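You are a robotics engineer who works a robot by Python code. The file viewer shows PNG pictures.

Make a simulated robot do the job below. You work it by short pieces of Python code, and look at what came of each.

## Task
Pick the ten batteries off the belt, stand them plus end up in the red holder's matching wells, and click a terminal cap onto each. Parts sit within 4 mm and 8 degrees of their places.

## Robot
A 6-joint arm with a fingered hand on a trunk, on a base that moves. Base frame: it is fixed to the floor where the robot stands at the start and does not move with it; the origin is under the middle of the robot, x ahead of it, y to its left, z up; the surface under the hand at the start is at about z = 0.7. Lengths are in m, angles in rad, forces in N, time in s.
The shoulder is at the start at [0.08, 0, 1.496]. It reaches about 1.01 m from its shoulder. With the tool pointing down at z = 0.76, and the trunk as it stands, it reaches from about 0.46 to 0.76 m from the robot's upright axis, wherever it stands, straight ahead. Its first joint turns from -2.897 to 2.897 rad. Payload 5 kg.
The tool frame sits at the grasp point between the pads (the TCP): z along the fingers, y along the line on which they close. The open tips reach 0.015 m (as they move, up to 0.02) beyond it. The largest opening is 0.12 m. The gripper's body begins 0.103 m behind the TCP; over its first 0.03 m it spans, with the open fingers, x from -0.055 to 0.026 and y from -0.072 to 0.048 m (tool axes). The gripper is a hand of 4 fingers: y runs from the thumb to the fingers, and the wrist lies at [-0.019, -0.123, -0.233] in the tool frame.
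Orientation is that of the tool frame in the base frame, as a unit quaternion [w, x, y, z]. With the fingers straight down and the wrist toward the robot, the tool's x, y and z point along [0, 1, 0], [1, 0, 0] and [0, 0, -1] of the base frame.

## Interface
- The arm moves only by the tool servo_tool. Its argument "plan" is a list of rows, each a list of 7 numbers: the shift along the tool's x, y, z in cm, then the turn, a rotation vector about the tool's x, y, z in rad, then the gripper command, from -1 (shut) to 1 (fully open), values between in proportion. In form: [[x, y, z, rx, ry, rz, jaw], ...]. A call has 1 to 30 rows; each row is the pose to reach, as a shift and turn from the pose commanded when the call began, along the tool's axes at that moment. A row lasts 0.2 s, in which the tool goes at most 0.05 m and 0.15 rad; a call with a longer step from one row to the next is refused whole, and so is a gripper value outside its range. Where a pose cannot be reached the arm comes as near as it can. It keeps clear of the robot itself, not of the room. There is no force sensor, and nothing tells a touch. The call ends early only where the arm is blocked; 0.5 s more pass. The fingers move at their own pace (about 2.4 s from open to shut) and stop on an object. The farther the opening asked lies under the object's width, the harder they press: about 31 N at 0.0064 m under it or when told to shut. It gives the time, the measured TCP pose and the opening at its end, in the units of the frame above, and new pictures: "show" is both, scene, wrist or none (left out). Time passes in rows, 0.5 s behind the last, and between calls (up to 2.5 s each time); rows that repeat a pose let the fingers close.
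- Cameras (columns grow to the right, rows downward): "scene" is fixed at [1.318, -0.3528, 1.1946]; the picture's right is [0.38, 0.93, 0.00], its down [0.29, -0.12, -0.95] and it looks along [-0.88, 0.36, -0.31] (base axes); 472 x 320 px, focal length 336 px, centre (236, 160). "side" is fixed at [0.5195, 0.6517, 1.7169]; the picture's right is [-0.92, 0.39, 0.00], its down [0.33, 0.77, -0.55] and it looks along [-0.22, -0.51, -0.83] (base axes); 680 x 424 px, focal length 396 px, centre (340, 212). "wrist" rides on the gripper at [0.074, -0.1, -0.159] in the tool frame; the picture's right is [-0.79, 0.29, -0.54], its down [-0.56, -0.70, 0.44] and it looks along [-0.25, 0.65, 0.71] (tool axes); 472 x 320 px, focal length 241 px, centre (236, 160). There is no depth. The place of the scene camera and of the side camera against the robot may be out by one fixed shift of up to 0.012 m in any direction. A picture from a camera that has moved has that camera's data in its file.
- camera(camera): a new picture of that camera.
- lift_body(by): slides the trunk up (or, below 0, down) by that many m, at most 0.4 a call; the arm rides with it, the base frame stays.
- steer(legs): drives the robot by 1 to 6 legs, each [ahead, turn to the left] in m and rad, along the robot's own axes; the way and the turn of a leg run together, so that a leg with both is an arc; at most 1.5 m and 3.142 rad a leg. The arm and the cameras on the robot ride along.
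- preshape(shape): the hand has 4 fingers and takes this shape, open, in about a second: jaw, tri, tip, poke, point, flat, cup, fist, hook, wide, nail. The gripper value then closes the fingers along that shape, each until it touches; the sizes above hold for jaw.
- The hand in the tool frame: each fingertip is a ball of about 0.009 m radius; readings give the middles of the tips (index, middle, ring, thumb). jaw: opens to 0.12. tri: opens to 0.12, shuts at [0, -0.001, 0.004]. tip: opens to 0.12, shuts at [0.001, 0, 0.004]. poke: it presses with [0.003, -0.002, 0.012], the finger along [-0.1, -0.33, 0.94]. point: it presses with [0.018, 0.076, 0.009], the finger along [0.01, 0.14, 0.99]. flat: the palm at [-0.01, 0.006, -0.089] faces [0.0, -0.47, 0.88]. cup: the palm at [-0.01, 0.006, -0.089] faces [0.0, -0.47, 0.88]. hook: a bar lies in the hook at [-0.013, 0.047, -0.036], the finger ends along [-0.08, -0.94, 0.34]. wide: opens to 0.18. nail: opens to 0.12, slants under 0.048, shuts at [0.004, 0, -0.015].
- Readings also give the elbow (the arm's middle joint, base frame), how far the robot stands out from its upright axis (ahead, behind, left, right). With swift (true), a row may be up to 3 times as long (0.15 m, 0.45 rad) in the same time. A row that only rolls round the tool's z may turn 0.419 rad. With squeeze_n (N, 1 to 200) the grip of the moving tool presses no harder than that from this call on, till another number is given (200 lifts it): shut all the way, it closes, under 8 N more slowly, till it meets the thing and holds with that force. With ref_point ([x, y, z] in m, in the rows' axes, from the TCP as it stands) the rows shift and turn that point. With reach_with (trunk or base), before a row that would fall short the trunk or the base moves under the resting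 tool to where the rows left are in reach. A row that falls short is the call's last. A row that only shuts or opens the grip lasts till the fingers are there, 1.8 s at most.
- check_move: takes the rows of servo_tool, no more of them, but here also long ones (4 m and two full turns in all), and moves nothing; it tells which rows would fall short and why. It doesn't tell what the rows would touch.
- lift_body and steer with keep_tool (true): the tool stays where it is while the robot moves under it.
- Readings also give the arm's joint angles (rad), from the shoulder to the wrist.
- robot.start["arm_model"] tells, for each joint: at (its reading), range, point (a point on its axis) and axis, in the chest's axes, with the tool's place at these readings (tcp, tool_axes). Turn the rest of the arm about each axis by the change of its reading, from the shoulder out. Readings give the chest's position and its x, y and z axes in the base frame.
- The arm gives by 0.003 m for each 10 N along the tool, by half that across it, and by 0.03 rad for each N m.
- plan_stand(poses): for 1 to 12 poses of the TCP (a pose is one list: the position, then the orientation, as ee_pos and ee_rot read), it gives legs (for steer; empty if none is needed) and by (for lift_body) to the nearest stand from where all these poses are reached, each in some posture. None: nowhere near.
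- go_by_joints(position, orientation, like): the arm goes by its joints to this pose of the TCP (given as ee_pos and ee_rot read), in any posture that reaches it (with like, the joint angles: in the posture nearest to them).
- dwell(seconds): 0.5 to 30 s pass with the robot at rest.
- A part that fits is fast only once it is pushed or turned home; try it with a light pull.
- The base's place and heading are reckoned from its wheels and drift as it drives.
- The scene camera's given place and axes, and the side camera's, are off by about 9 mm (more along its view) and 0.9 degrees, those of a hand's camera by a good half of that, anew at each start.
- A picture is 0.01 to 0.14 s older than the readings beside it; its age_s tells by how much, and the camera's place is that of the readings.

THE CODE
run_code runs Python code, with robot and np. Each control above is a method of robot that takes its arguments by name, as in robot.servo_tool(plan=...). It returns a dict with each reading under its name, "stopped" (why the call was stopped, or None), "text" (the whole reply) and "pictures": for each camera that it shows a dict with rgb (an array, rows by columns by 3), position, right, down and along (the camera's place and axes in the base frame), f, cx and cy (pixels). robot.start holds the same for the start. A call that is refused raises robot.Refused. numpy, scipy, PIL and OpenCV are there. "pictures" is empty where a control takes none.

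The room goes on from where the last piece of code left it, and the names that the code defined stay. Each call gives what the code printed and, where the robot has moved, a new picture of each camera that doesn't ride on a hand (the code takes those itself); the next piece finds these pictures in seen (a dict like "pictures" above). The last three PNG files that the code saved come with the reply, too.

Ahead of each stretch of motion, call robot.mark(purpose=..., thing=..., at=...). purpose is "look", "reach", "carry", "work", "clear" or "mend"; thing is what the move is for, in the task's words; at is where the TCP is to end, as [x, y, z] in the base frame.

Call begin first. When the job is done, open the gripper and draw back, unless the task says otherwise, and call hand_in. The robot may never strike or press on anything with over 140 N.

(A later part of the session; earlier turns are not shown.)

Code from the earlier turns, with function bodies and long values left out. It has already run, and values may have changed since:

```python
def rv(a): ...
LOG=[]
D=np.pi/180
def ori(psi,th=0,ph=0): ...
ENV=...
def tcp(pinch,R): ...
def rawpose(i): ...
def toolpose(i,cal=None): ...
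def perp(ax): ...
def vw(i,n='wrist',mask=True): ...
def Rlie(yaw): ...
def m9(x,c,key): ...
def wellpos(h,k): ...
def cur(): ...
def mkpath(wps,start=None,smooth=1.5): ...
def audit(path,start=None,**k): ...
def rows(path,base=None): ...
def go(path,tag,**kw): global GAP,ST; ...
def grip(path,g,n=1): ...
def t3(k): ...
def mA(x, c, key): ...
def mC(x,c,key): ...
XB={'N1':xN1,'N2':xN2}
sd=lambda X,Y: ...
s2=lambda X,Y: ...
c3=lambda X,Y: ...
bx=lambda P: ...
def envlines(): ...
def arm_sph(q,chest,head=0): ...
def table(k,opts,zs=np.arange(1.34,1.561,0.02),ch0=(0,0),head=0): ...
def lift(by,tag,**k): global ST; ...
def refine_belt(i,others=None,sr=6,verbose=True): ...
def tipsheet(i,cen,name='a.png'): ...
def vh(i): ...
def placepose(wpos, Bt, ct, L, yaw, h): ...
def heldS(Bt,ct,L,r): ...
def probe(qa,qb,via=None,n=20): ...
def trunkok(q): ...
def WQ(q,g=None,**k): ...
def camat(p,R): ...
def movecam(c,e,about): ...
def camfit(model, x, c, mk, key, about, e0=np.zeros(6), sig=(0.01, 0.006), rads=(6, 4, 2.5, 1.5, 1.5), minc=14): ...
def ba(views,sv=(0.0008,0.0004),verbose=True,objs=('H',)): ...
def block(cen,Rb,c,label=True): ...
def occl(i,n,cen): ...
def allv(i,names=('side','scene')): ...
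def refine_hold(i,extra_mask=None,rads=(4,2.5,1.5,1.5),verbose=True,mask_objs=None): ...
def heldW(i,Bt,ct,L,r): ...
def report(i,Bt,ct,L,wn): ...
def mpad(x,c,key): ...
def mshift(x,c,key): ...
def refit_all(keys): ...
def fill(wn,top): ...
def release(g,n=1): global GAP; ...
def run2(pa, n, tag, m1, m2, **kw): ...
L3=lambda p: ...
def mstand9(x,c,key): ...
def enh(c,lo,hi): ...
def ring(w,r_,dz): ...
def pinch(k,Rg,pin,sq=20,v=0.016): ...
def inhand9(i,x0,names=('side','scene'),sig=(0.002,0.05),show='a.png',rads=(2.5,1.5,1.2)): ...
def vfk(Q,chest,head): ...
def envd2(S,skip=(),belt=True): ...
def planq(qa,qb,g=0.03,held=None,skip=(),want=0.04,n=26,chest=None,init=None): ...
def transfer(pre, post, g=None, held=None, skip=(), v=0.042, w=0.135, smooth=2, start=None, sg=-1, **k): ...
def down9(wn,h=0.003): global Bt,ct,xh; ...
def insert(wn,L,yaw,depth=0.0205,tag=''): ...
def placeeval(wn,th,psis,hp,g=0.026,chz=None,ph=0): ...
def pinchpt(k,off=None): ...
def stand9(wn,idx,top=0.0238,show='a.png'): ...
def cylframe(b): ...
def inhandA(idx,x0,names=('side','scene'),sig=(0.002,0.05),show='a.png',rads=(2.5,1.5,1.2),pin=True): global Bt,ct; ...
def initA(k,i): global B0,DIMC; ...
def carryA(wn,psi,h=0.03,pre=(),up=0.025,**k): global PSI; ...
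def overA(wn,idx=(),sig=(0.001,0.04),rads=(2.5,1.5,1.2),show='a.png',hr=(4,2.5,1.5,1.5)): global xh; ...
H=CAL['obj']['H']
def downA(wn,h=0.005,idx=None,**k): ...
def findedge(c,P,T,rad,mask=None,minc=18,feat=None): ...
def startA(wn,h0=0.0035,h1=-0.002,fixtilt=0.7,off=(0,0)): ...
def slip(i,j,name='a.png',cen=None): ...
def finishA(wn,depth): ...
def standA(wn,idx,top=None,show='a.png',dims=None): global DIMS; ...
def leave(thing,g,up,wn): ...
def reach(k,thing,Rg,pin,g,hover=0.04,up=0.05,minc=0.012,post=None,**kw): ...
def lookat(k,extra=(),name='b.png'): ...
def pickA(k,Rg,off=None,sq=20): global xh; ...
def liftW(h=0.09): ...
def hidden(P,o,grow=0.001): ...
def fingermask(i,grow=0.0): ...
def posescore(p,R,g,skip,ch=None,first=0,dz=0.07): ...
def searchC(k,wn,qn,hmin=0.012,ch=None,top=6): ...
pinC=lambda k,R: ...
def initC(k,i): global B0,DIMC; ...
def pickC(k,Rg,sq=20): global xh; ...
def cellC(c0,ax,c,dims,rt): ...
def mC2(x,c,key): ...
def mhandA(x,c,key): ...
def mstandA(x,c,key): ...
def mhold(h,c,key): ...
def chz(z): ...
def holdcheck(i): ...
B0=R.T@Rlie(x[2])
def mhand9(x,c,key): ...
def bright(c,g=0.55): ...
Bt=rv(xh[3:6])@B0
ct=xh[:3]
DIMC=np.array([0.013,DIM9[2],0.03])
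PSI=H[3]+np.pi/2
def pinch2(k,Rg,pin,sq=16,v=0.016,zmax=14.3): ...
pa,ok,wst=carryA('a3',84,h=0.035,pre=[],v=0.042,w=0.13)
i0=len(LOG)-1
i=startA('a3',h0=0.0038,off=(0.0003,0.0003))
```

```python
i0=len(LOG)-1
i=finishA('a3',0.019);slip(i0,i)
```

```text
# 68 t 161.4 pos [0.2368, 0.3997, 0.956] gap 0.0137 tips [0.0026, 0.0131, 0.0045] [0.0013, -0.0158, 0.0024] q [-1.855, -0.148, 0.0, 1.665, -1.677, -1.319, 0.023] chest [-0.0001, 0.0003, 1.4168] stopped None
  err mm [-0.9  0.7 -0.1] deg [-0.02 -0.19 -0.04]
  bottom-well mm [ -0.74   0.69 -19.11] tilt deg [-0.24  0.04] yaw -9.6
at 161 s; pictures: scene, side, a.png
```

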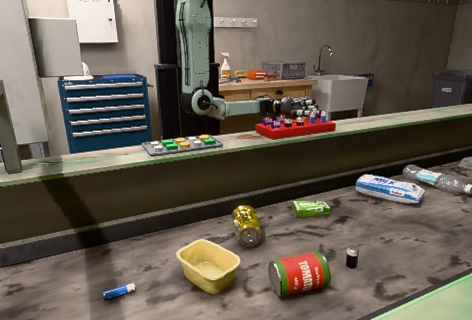

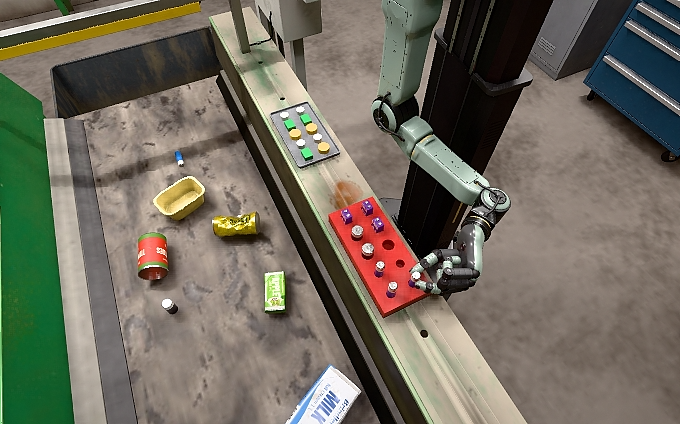

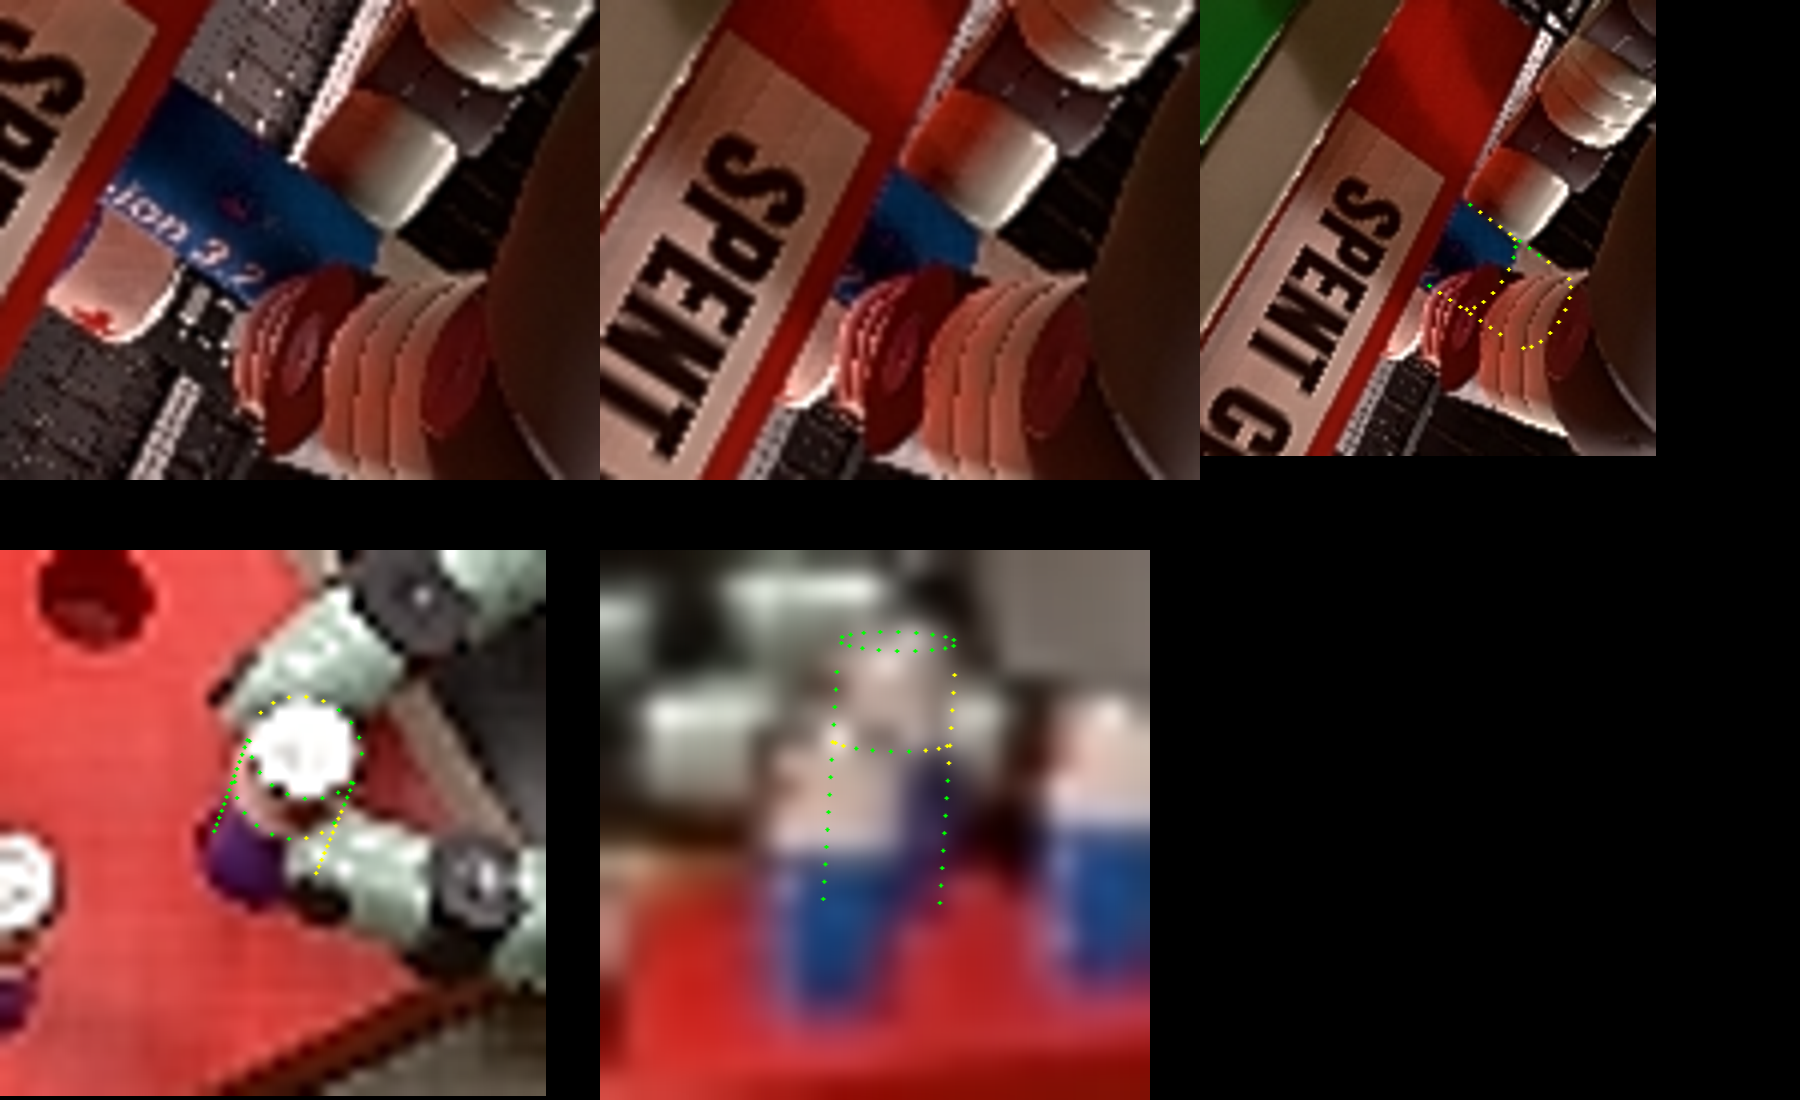

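```python
fill('a3',0.044);i=leave('blue cell',0.027,0.055,'a3');xs=standA('a3',[i])
print(XB['A1'])
for th in (-25,-30,-33,-36,-40):
    R=ori(XB['A1'][2]/D-90+1,th,-1);s=posescore(tcp(pinchpt('A1',0.015),R),R,0.034,('A1',),dz=0.06)
    print('pick',th,None if s is None else (s['q'].round(2).tolist(),round(s['hand'],3),s['at'],round(s['lim'],2),round(s['arm'],3),round(s['trunk'],2),s['ok']))
for th in (65,60,57,54,50):
    for psi in (-20,-26,-32,-38,-45):
        R=ori(psi,th,0);s=posescore(tcp(wellpos(H,'a1')+[0,0,0.026],R),R,0.027,())
        print('place',th,psi,None if s is None else (s['q'].round(2).tolist(),round(s['hand'],3),s['at'],round(s['lim'],2),round(s['arm'],3),round(s['trunk'],2),s['ok']))
```

```text
rows 4 q end [-1.86 -0.16  1.84 -1.63 -1.31 -0.14] lim margin [1.01 0.99 0.73 1.19 0.69 2.86] min|q6| 1.31 max dq [0.   0.01 0.09 0.02 0.01 0.08]
  close: {('hand', 'ledge'): (0.032, 0), ('hand', 'holder'): (0.014, 0)}
  check: every row is in reach
# 69 t 163.5 pos [0.2375, 0.4008, 1.011] gap 0.0269 tips [0.0014, 0.0227, 0.0058] [0.0005, -0.0243, 0.0033] q [-1.854, -0.164, 0.0, 1.845, -1.628, -1.304, -0.147] chest [-0.0002, 0.0001, 1.4168] stopped None
  err mm [ 1.3  0.2 -0.1] deg [-0.07  0.3   0.1 ]
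  camfit 69 [ 0.2 -0.1  0.5  0.3  0.1 -0. ] 40 0.12
a3 top-well mm [-1.3  0.3 40.9] tilt [-0.5 -1.3]
[ 0.6805 -0.3708  1.6291  0.0088  0.0612  0.0459]
pick -25 ([0.55, 0.53, 0.69, 0.19, -0.46, -0.9], np.float64(0.064), 'tub', np.float64(0.66), np.float64(0.038), np.float64(0.72), np.True_)
pick -30 ([0.52, 0.5, 0.72, 0.03, -0.4, -0.79], np.float64(0.055), 'tub', np.float64(0.69), np.float64(0.029), np.float64(0.69), np.True_)
pick -33 ([0.5, 0.49, 0.73, -0.09, -0.37, -0.7], np.float64(0.049), 'tub', np.float64(0.7), np.float64(0.025), np.float64(0.68), np.True_)
pick -36 ([0.48, 0.48, 0.73, -0.23, -0.33, -0.59], np.float64(0.043), 'tub', np.float64(0.69), np.float64(0.021), np.float64(0.66), np.True_)
pick -40 ([0.46, 0.47, 0.72, -0.47, -0.29, -0.39], np.float64(0.034), 'tub', np.float64(0.68), np.float64(0.016), np.float64(0.65), np.False_)
place 65 -20 ([-1.69, -0.51, 2.18, -1.16, -1.23, 2.62], np.float64(-0.012), 'bat_n3', np.float64(0.19), np.float64(0.117), np.float64(0.64), np.True_)
place 65 -26 ([-1.76, -0.44, 2.14, -1.19, -1.4, 2.66], np.float64(-0.012), 'bat_n3', np.float64(0.23), np.float64(0.11), np.float64(0.71), np.True_)
place 65 -32 ([-1.8, -0.38, 2.1, -1.22, -1.54, 2.69], np.float64(-0.005), 'bat_n3', np.float64(0.27), np.float64(0.107), np.float64(0.75), np.True_)
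place 65 -38 ([-1.83, -0.31, 2.06, -1.24, -1.67, 2.72], np.float64(0.004), 'holder', np.float64(0.27), np.float64(0.107), np.float64(0.78), np.True_)
place 65 -45 ([-1.84, -0.23, 2.0, -1.26, -1.8, 2.74], np.float64(0.004), 'holder', np.float64(0.15), np.float64(0.107), np.float64(0.79), np.True_)
place 60 -20 ([-1.67, -0.49, 2.22, -1.08, -1.28, 2.48], np.float64(-0.007), 'bat_n3', np.float64(0.15), np.float64(0.119), np.float64(0.62), np.True_)
place 60 -26 ([-1.74, -0.42, 2.19, -1.12, -1.44, 2.53], np.float64(-0.007), 'bat_n3', np.float64(0.19), np.float64(0.113), np.float64(0.69), np.True_)
place 60 -32 ([-1.78, -0.36, 2.15, -1.15, -1.58, 2.57], np.float64(-0.004), 'bat_n3', np.float64(0.24), np.float64(0.11), np.float64(0.73), np.True_)
place 60 -38 ([-1.8, -0.3, 2.1, -1.18, -1.7, 2.61], np.float64(0.005), 'bat_n3', np.float64(0.23), np.float64(0.108), np.float64(0.75), np.True_)
place 60 -45 ([-1.81, -0.22, 2.04, -1.2, -1.82, 2.64], np.float64(0.009), 'holder', np.float64(0.11), np.float64(0.108), np.float64(0.76), np.True_)
place 57 -20 ([-1.66, -0.47, 2.25, -1.03, -1.31, 2.4], np.float64(-0.003), 'bat_n3', np.float64(0.13), np.float64(0.121), np.float64(0.61), np.True_)
place 57 -26 ([-1.72, -0.41, 2.21, -1.08, -1.47, 2.46], np.float64(-0.003), 'bat_n3', np.float64(0.17), np.float64(0.115), np.float64(0.67), np.True_)
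place 57 -32 ([-1.76, -0.35, 2.17, -1.11, -1.6, 2.5], np.float64(-0.001), 'bat_n3', np.float64(0.22), np.float64(0.112), np.float64(0.71), np.True_)
place 57 -38 ([-1.79, -0.28, 2.12, -1.14, -1.72, 2.54], np.float64(0.007), 'bat_n3', np.float64(0.2), np.float64(0.109), np.float64(0.74), np.True_)
place 57 -45 ([-1.8, -0.21, 2.06, -1.17, -1.84, 2.58], np.float64(0.012), 'holder', np.float64(0.08), np.float64(0.109), np.float64(0.75), np.True_)
place 54 -20 ([-1.65, -0.45, 2.27, -0.99, -1.35, 2.32], np.float64(0.001), 'bat_n3', np.float64(0.12), np.float64(0.122), np.float64(0.6), np.True_)
place 54 -26 ([-1.71, -0.39, 2.23, -1.04, -1.5, 2.38], np.float64(0.001), 'bat_n3', np.float64(0.16), np.float64(0.116), np.float64(0.66), np.True_)
place 54 -32 ([-1.75, -0.33, 2.19, -1.08, -1.63, 2.43], np.float64(0.003), 'bat_n3', np.float64(0.2), np.float64(0.113), np.float64(0.7), np.True_)
place 54 -38 ([-1.77, -0.27, 2.14, -1.11, -1.75, 2.48], np.float64(0.008), 'bat_n3', np.float64(0.17), np.float64(0.11), np.float64(0.72), np.True_)
place 54 -45 ([-1.78, -0.19, 2.08, -1.14, -1.87, 2.52], np.float64(0.013), 'bat_n3', np.float64(0.06), np.float64(0.11), np.float64(0.73), np.False_)
place 50 -20 ([-1.63, -0.42, 2.29, -0.94, -1.41, 2.21], np.float64(0.007), 'bat_n3', np.float64(0.1), np.float64(0.123), np.float64(0.58), np.True_)
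place 50 -26 ([-1.68, -0.36, 2.26, -0.99, -1.55, 2.28], np.float64(0.007), 'bat_n3', np.float64(0.14), np.float64(0.118), np.float64(0.63), np.True_)
place 50 -32 ([-1.72, -0.3, 2.21, -1.03, -1.67, 2.34], np.float64(0.007), 'bat_n3', np.float64(0.19), np.float64(0.113), np.float64(0.67), np.True_)
place 50 -38 ([-1.74, -0.24, 2.17, -1.07, -1.78, 2.39], np.float64(0.009), 'bat_n3', np.float64(0.12), np.float64(0.111), np.float64(0.69), np.True_)
place 50 -45 ([-1.75, -0.17, 2.11, -1.1, -1.9, 2.44], np.float64(0.013), 'bat_n3', np.float64(0.02), np.float64(0.111), np.float64(0.7), np.False_)
at 164 s; pictures: scene, side, a.png
```

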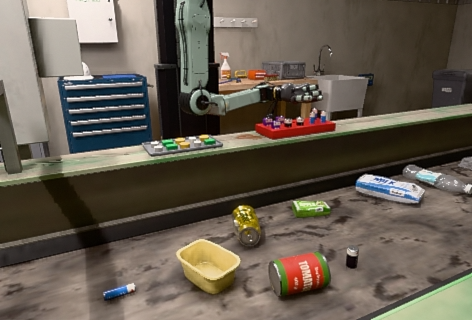

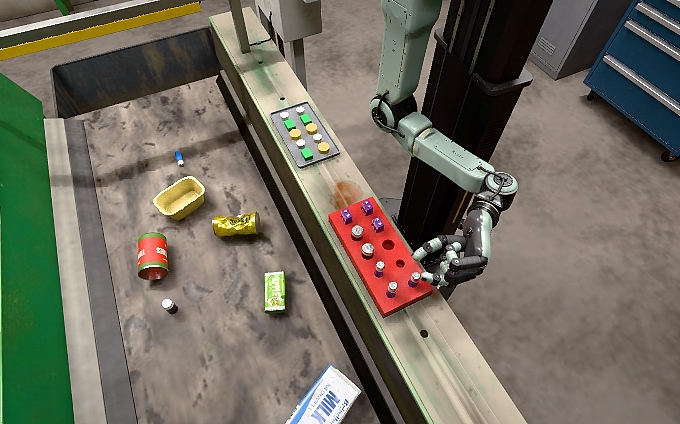

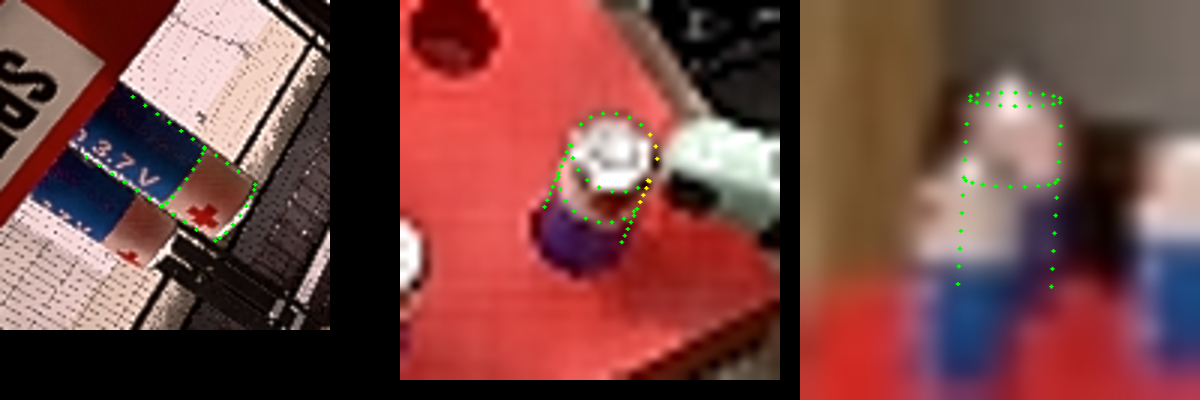

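```python
ENV.pop('A2',None)
Rg=ori(XB['A1'][2]/D-90+1,-35,-1)
pb=reach('A1','blue cell',Rg,pinchpt('A1',0.015),0.034,hover=0.035,up=0.04)
if pb is None: lookat('A1')
else: print(len(pb))
```

```text
rows 27 q end [ 0.49  0.42  0.94 -0.13 -0.49 -0.68] lim margin [1.02 0.99 0.4  1.25 0.43 2.3 ] min|q6| 0.49 max dq [0.13 0.04 0.13 0.08 0.13 0.03]
  close: {('hand', 'bat_a3'): (0.033, 0), ('arm', 'tray'): (0.028, 26)}
  check: every row is in reach
# 70 t 169.4 pos [0.6814, -0.3532, 0.7507] gap 0.033 tips [0.0009, 0.0249, 0.0047] [0.0003, -0.0272, 0.0035] q [0.483, 0.422, 0.0, 0.939, -0.131, -0.494, -0.677] chest [-0.0001, -0.0001, 1.4169] stopped None
  err mm [ 1.2  1.3 -1. ] deg [ 0.13 -0.01 -0.02]
  belt refine 70 53 [ 0.29 -0.5   0.2   0.31  0.42  0.41]
fit [ 0.6809 -0.3715  1.6443  0.0088  0.0612  0.0459] 
 +- [0.0001 0.0001 0.004  0.     0.     0.    ] 
 n,med [(46, 0.24), (56, 0.32), (56, 0.36)]
[ 0.6805 -0.3708  1.6291  0.0088  0.0612  0.0459]
at 169 s; pictures: scene, side, b.png
```

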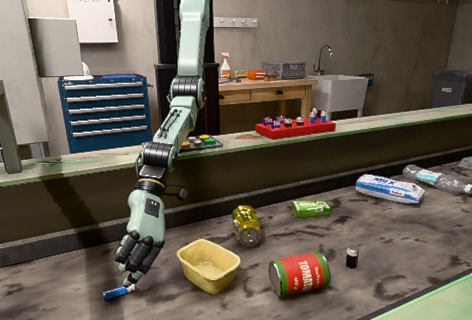

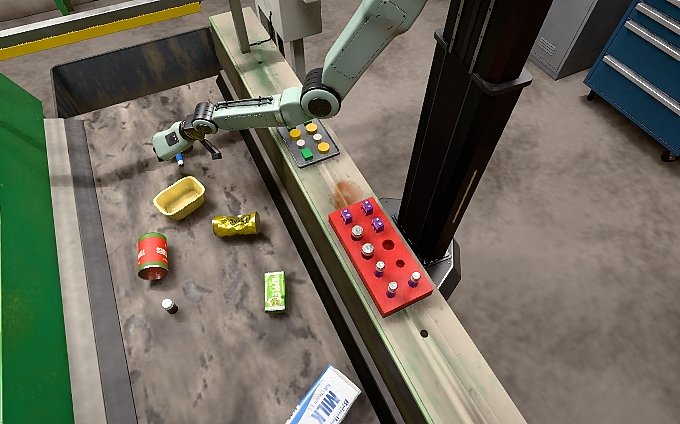

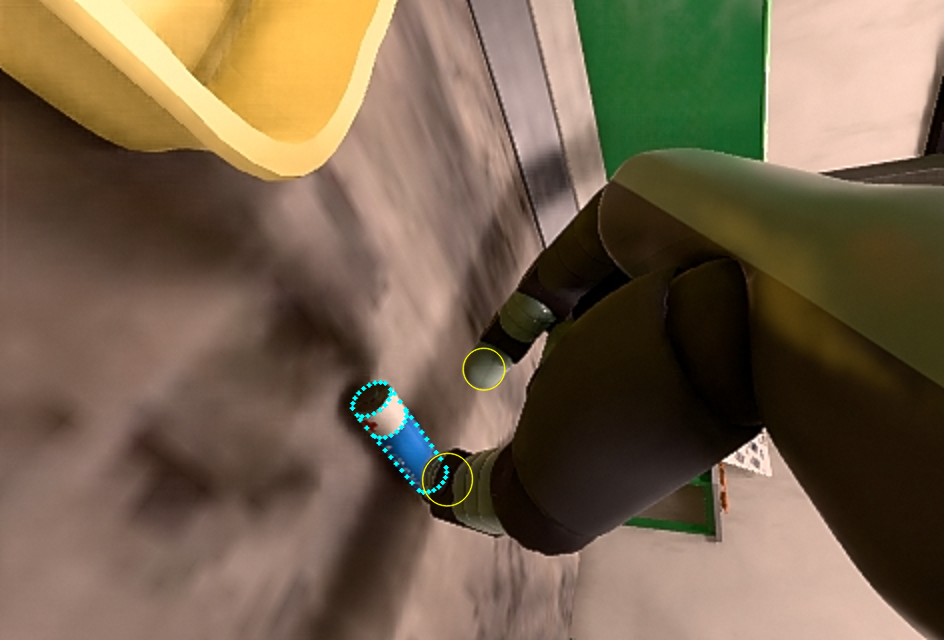

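```python
print(ENV['tray'])
Rg=ori(XB['A1'][2]/D-90+1,-35,-2)
i=pinch2('A1',Rg,pinchpt('A1',0.015)-[0,0,0.0007],sq=18,zmax=13.8)
xh=inhandA([i],initA('A1',i),names=(),sig=(0.001,0.015))
```

```text
('b', [0.306, -0.131, 0.905], [0.06, 0.118, 0.014], np.float64(0.06148916451831105))
rows 5 q end [ 0.5   0.47  0.73 -0.11 -0.32 -0.7 ] lim margin [2.37 1.58 0.7  2.74 1.55 2.29] min|q6| 0.32 max dq [0.01 0.01 0.07 0.02 0.07 0.02]
  close: {('arm', 'ledge'): (0.026, 4), ('arm', 'tray'): (0.019, 3)}
  check: every row is in reach
# 71 t 170.6 pos [0.6804, -0.3565, 0.7163] gap 0.033 tips [0.0009, 0.0249, 0.0047] [0.0003, -0.0272, 0.0035] q [0.497, 0.471, 0.0, 0.74, -0.105, -0.33, -0.703] chest [-0.0001, -0.0001, 1.4168] stopped None
  err mm [ 0.  -0.9  0.4] deg [ 0.19 -0.01 -0.02]
  belt refine 71 9 [ 0.03 -0.02 -0.08  0.31  0.18  0.07]
tips z [13.1 12.6] mid-pin [-0.3 -1.   0.4]
# 72 t 171.9 pos [0.68, -0.3564, 0.716] gap 0.0136 tips [0.0025, 0.0132, 0.0042] [0.0003, -0.018, 0.0027] q [0.497, 0.471, 0.0, 0.742, -0.103, -0.332, -0.705] chest [-0.0001, -0.0002, 1.4168] stopped None
  err mm [-0.6 -0.1 -0.2] deg [0.02 0.01 0.01]
  belt refine 72 14 [ 0.03 -0.11  0.03  0.11  0.34  0.02]
tips z [np.float64(12.0), np.float64(13.4)]
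  wrist only [-0.0088 -0.0029  0.015  -0.0087  0.0117]
fit [-0.0089 -0.0029  0.0152 -0.0089  0.0125] 
 +- [0.0003 0.0004 0.0007 0.0079 0.0056] 
 n,med [(30, 0.34)]
  pinch in cell frame mm [ 0.  -3.9 15.1] axis [ 0.8263  0.0295 -0.5625]
at 172 s; pictures: scene, side, a.png
```

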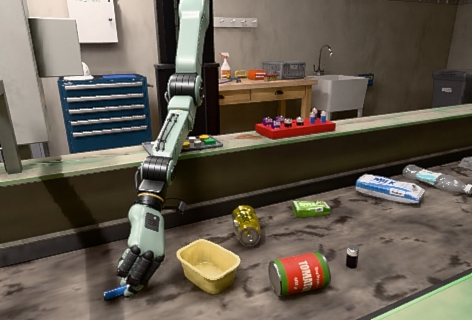

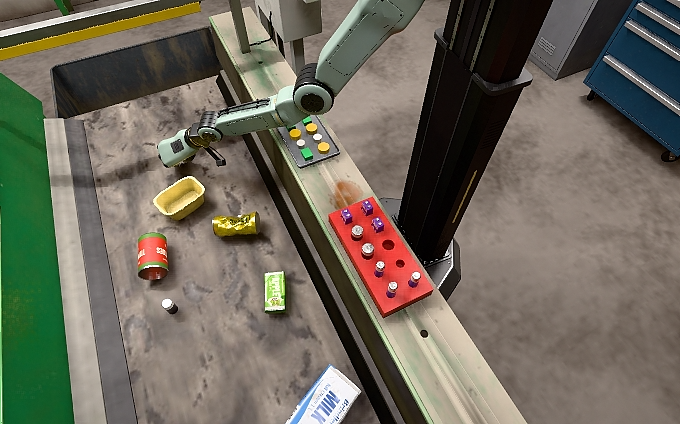

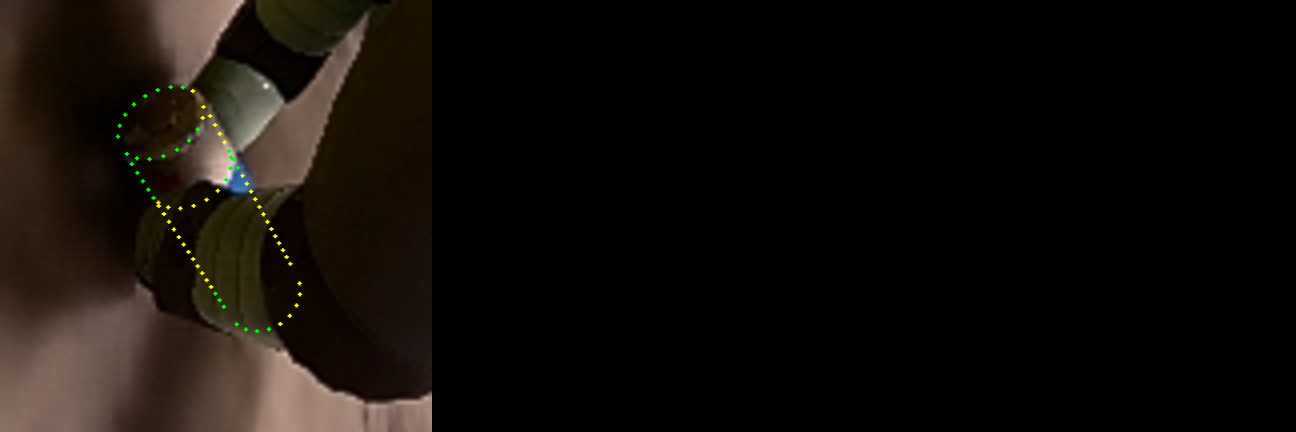

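```python
for psi in (-36,-39,-42,-45):
    pp,Rp=placepose(wellpos(H,'a1'),Bt,ct,DIMC[1],psi*D,-0.019)
    for g in (0.014,0.027):
        s=posescore(pp,Rp,g,());print(psi,g,None if s is None else (s['q'].round(2).tolist(),round(s['hand'],3),s['at'],round(s['lim'],2),round(s['arm'],3),round(s['trunk'],2),s['ok']))
pa,ok,wst=carryA('a1',-41,h=0.04,pre=liftW(0.06),v=0.044,w=0.14);print(len(pa),ok,{k:v for k,v in wst.items() if v[0]<0.03})
```

```text
-36 0.014 ([-1.79, -0.3, 2.14, -1.14, -1.71, 2.5], np.float64(0.003), 'bat_n3', np.float64(0.21), np.float64(0.109), np.float64(0.74), np.True_)
-36 0.027 ([-1.79, -0.3, 2.14, -1.14, -1.71, 2.5], np.float64(0.003), 'bat_n3', np.float64(0.21), np.float64(0.109), np.float64(0.74), np.True_)
-39 0.014 ([-1.8, -0.27, 2.12, -1.16, -1.76, 2.51], np.float64(0.005), 'bat_n3', np.float64(0.16), np.float64(0.109), np.float64(0.75), np.True_)
-39 0.027 ([-1.8, -0.27, 2.12, -1.16, -1.76, 2.51], np.float64(0.005), 'bat_n3', np.float64(0.16), np.float64(0.109), np.float64(0.75), np.True_)
-42 0.014 ([-1.8, -0.24, 2.09, -1.17, -1.82, 2.53], np.float64(0.007), 'bat_n3', np.float64(0.11), np.float64(0.108), np.float64(0.75), np.True_)
-42 0.027 ([-1.8, -0.24, 2.09, -1.17, -1.82, 2.53], np.float64(0.007), 'bat_n3', np.float64(0.11), np.float64(0.108), np.float64(0.75), np.True_)
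-45 0.014 ([-1.8, -0.21, 2.06, -1.18, -1.87, 2.55], np.float64(0.011), 'bat_n3', np.float64(0.07), np.float64(0.109), np.float64(0.75), np.True_)
-45 0.027 ([-1.8, -0.21, 2.06, -1.18, -1.87, 2.55], np.float64(0.011), 'bat_n3', np.float64(0.07), np.float64(0.109), np.float64(0.75), np.True_)
rows 26 q end [-1.8  -0.21  2.24 -1.21 -1.87  2.35] lim margin [1.06 0.94 0.12 1.64 0.1  0.66] min|q6| 0.33 max dq [0.16 0.04 0.16 0.07 0.16 0.19]
  close: {('hand', 'bat_a3'): (0.034, 25), ('arm', 'ledge'): (0.027, 0), ('arm', 'tray'): (0.02, 0)}
  check: every row is in reach
26 True {('arm', 'ledge'): (0.027, 0), ('arm', 'tray'): (0.02, 0)}
at 172 s; pictures: scene, side
```

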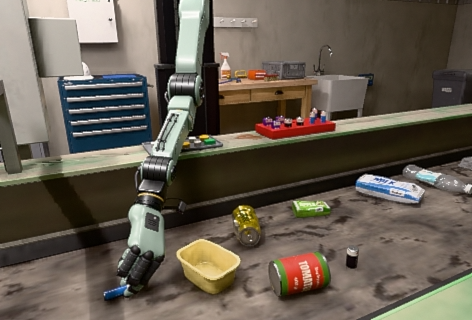

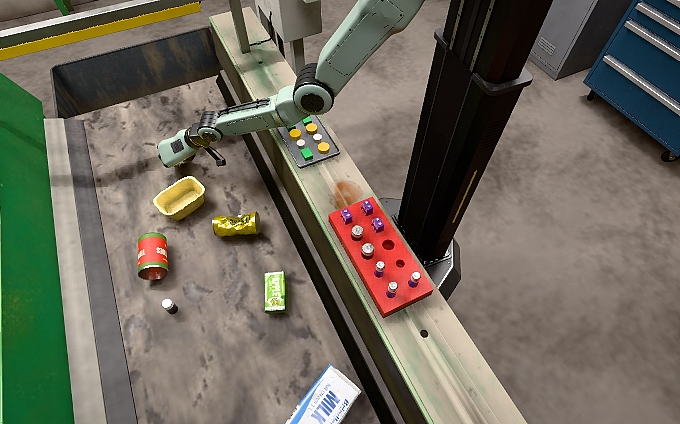

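```python
pa,ok,wst=carryA('a1',-43,h=0.04,pre=liftW(0.06),v=0.042,w=0.13);print(len(pa),ok)
assert ok
robot.mark(purpose='carry',thing='blue cell',at=L3(placepose(wellpos(H,'a1'),Bt,ct,DIMC[1],PSI,-0.019)[0]))
go(pa,'a1over');e=overA('a1',rads=(4,2.5,1.5,1.2),sig=(0.0015,0.06))
```

```text
rows 27 q end [-1.8  -0.19  2.22 -1.23 -1.9   2.36] lim margin [1.06 0.96 0.13 1.62 0.08 0.65] min|q6| 0.33 max dq [0.15 0.04 0.16 0.07 0.15 0.17]
  close: {('hand', 'bat_a3'): (0.034, 26), ('arm', 'ledge'): (0.027, 0), ('arm', 'tray'): (0.02, 0)}
  check: every row is in reach
27 True
# 73 t 177.8 pos [0.2468, 0.3382, 1.0124] gap 0.0111 tips [0.0014, 0.0118, 0.0048] [0.0008, -0.0175, 0.0026] q [-1.806, -0.192, 0.0, 2.22, -1.223, -1.901, 2.361] chest [-0.0002, 0.0002, 1.4168] stopped None
  err mm [-0.2 -0.8 -3.5] deg [-0.28  0.01  0.1 ]
  bottom-well mm [-0.29 -1.05 36.51] tilt deg [0.02 0.28] yaw 43.61
  camfit 73 [ 0.2 -0.2 -0.1  1.   0.1  0.9] 45 0.11
  sd [1.1474 1.1506 0.9836 0.2373 0.2411 0.5056]
  wrist only [-0.0082 -0.0038  0.0154 -0.0082  0.0727]
fit [-0.0075 -0.0029  0.0162  0.0292  0.0438] 
 +- [0.0001 0.0001 0.0002 0.0053 0.0041] 
 n,med [(32, 0.4), (62, 0.24), (60, 0.55)]
  pinch in cell frame mm [-0.8 -4.9 14.4] axis [ 0.8031  0.0608 -0.5927]
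  bottom-well mm [-0.    1.61 36.12] tilt deg [-0.3  -2.52] yaw 43.74
at 178 s; pictures: scene, side, a.png, b.png
```

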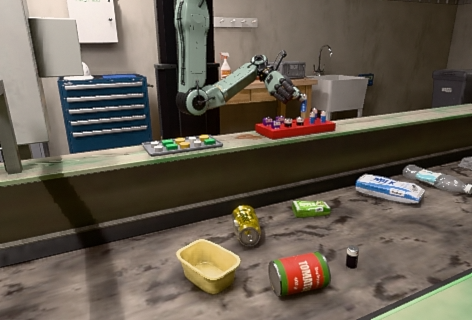

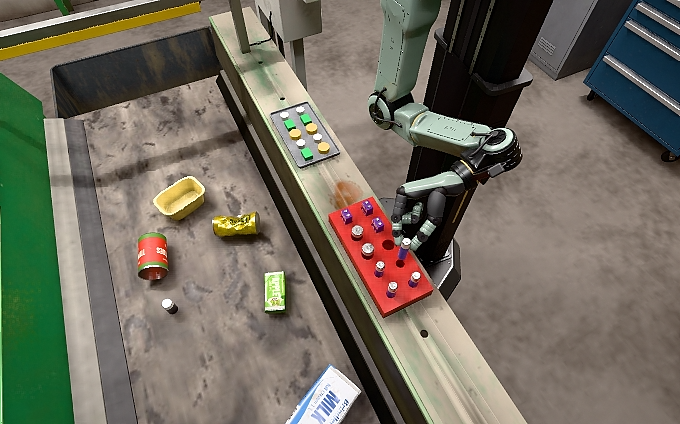

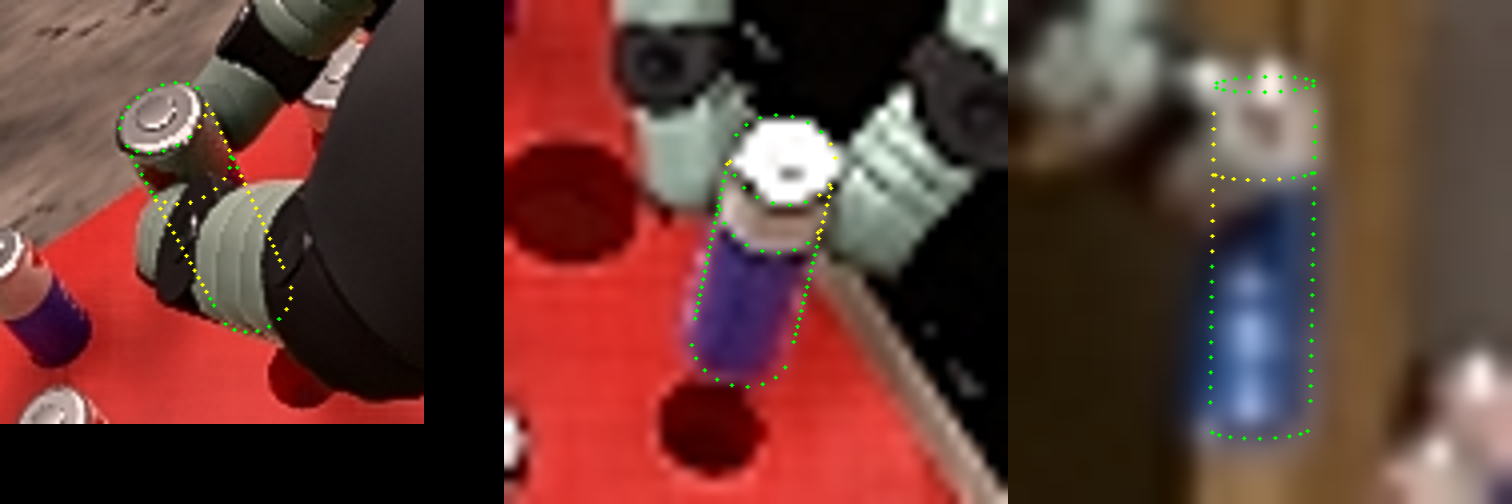

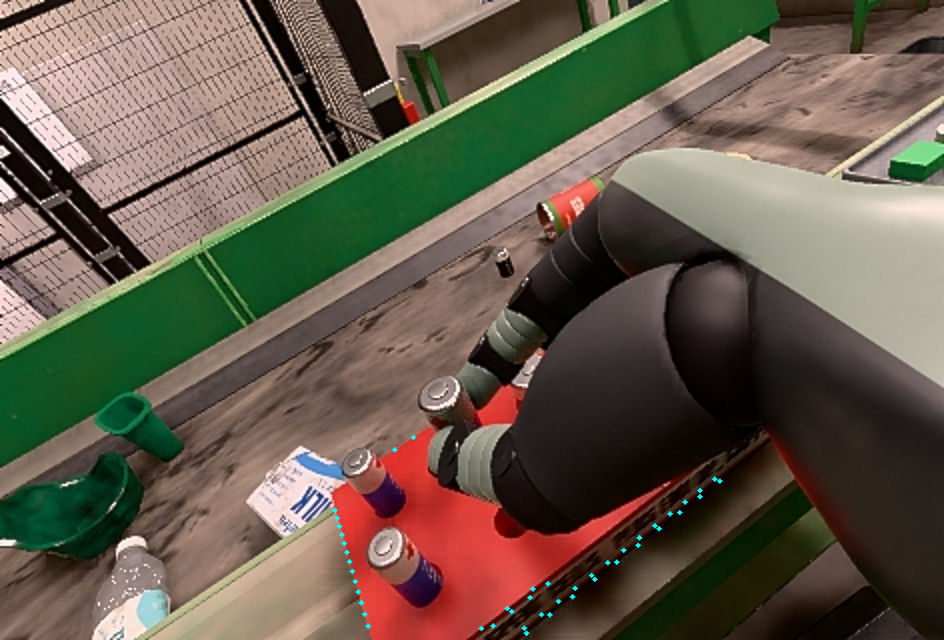

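```python
_mhandA=mhandA
TOPONLY=True
def mhandA(x,c,key):
    P,T,K=_mhandA(x,c,key)
    if TOPONLY and c['f']<260:
        p,R=toolpose(key);ax=R@(B0@rv([x[3],x[4],0]))[:,2];K=K&((P-(p+R@x[:3]))@ax>0.008)
    return P,T,K
i=len(LOG)-1
xh=inhandA([i],xh,sig=(0.0015,0.06),rads=(2.5,1.5,1.2));e=report(i,Bt,ct,DIMC[1],'a1')
```

```text
  wrist only [-0.008  -0.0041  0.0156  0.0047  0.0829]
fit [-0.0067 -0.0027  0.0159  0.0322  0.0209] 
 +- [0.0002 0.0001 0.0002 0.0081 0.0065] 
 n,med [(26, 0.56), (63, 0.33), (60, 0.45)]
  pinch in cell frame mm [-0.7 -5.1 13.5] axis [ 0.8022  0.0379 -0.5958]
  bottom-well mm [ 0.83  1.13 36.97] tilt deg [-1.33 -1.68] yaw 43.7
at 178 s; pictures: a.png
```

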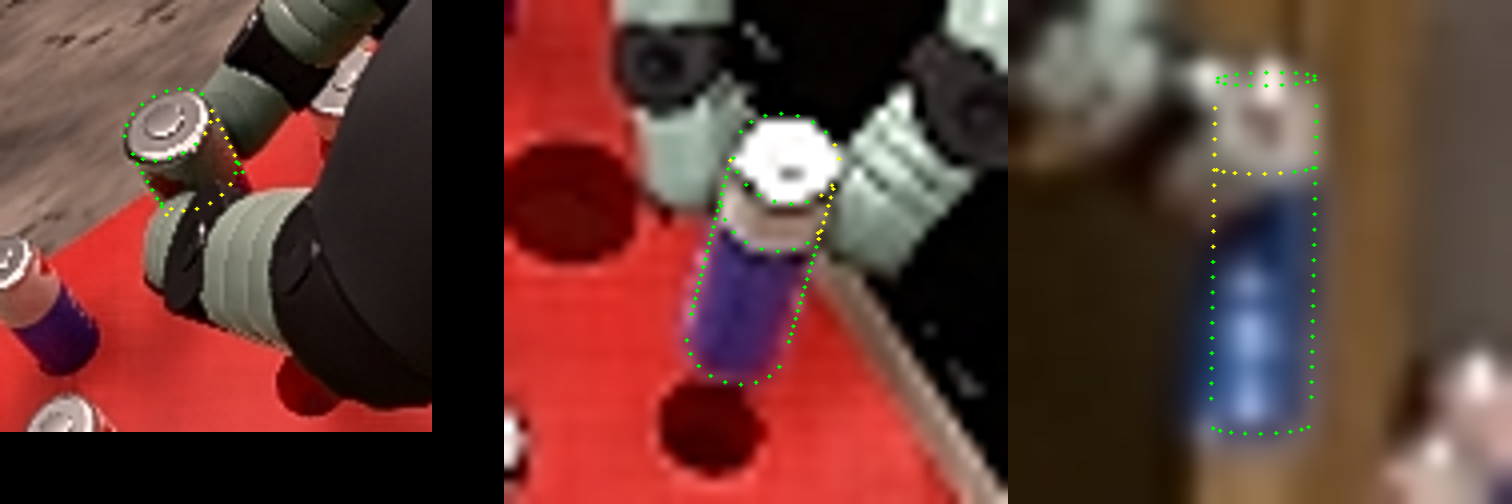

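```python
e=downA('a1',h=0.0055)
pp,Rp=placepose(wellpos(H,'a1'),Bt,ct,DIMC[1],PSI,-0.019);print(posescore(pp,Rp,0.02,()))
```

```text
rows 4 q end [-1.79 -0.2   2.15 -1.18 -1.88  2.42] lim margin [1.06 0.95 0.36 1.65 0.11 0.59] min|q6| 1.88 max dq [0.01 0.   0.03 0.02 0.01 0.02]
  close: {('hand', 'bat_a2'): (0.03, 3), ('hand', 'bat_n3'): (0.021, 3), ('hand', 'bat_a3'): (0.03, 3)}
  check: every row is in reach
# 74 t 179.0 pos [0.2455, 0.3401, 0.9815] gap 0.0109 tips [0.0014, 0.0118, 0.0048] [-0.0001, -0.0167, 0.0035] q [-1.796, -0.201, 0.0, 2.15, -1.18, -1.88, 2.414] chest [-0.0002, 0.0, 1.4168] stopped None
  err mm [0.3 1.5 0.6] deg [ 0.13 -0.15  0.27]
  bottom-well mm [0.53 1.61 6.12] tilt deg [-0.16 -0.12] yaw 43.78
  camfit 74 [ 0.2  0.   0.8  0.3 -0.4  1.1] 40 0.21
  sd [1.1849 1.1474 1.0764 0.2328 0.1768 0.4075]
  wrist only [-0.0083 -0.0032  0.0158  0.0084  0.039 ]
fit [-0.0075 -0.0026  0.0158  0.0261 -0.003 ] 
 +- [0.0001 0.0001 0.0001 0.0061 0.0046] 
 n,med [(24, 0.44), (63, 0.35), (60, 0.47), (25, 0.56), (57, 0.46), (61, 0.35)]
  pinch in cell frame mm [-0.1 -4.6 13.4] axis [ 0.8064  0.014  -0.5913]
  bottom-well mm [0.31 0.95 4.52] tilt deg [-0.86  1.12] yaw 43.72
{'q': array([-1.7885, -0.2218,  2.1013, -1.1418, -1.8448,  2.5039]), 'hand': np.float64(0.008477548939673406), 'at': 'bat_n3', 'lim': np.float64(0.07650495541967772), 'trunk': np.float64(0.738512955739189), 'arm': np.float64(0.10921201616544612), 'ok': np.True_}
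at 179 s; pictures: scene, side, a.png, b.png
```

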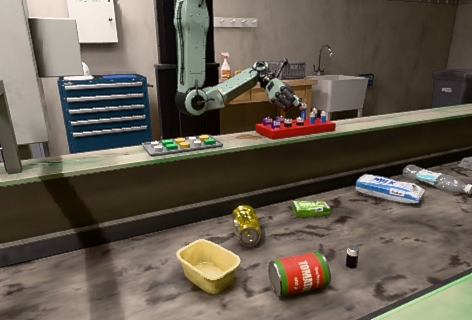

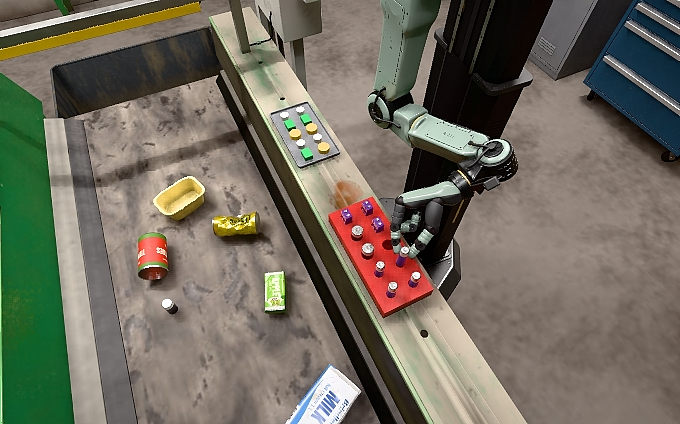

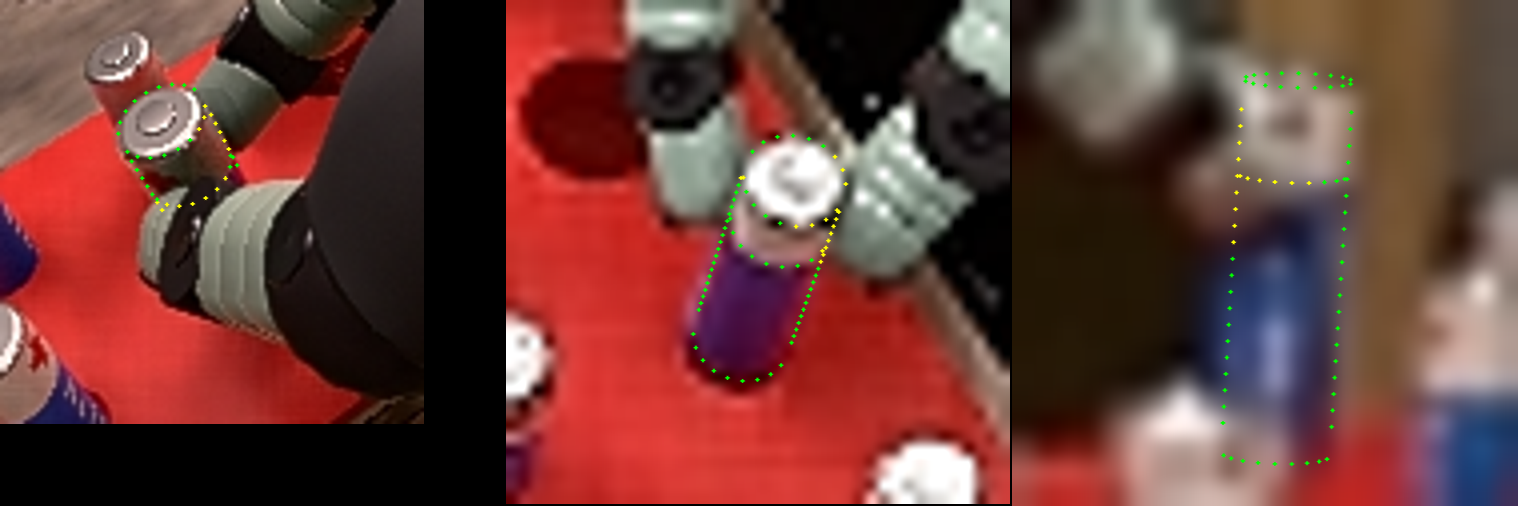

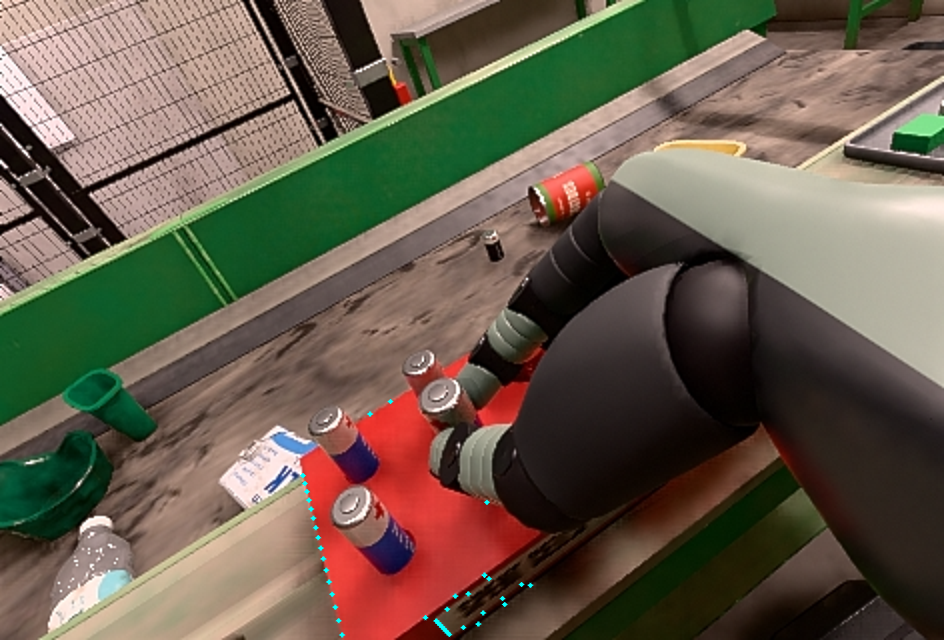

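```python
i0=len(LOG)-1
i=startA('a1',h0=0.0036,off=(0.0001,0.0005),fixtilt=0.4);slip(i0,i)
```

```text
# 75 t 180.0 pos [0.2454, 0.339, 0.9748] gap 0.011 tips [0.0014, 0.0118, 0.0048] [-0.0001, -0.0167, 0.0035] q [-1.794, -0.206, 0.0, 2.14, -1.168, -1.873, 2.435] chest [-0.0002, 0.0002, 1.4168] stopped None
  err mm [-0.3  0.6  1. ] deg [-0.27  0.02  0.06]
  bottom-well mm [-0.21  0.86 -1.  ] tilt deg [-0.48  0.94] yaw 43.78
at 180 s; pictures: scene, side, a.png
```

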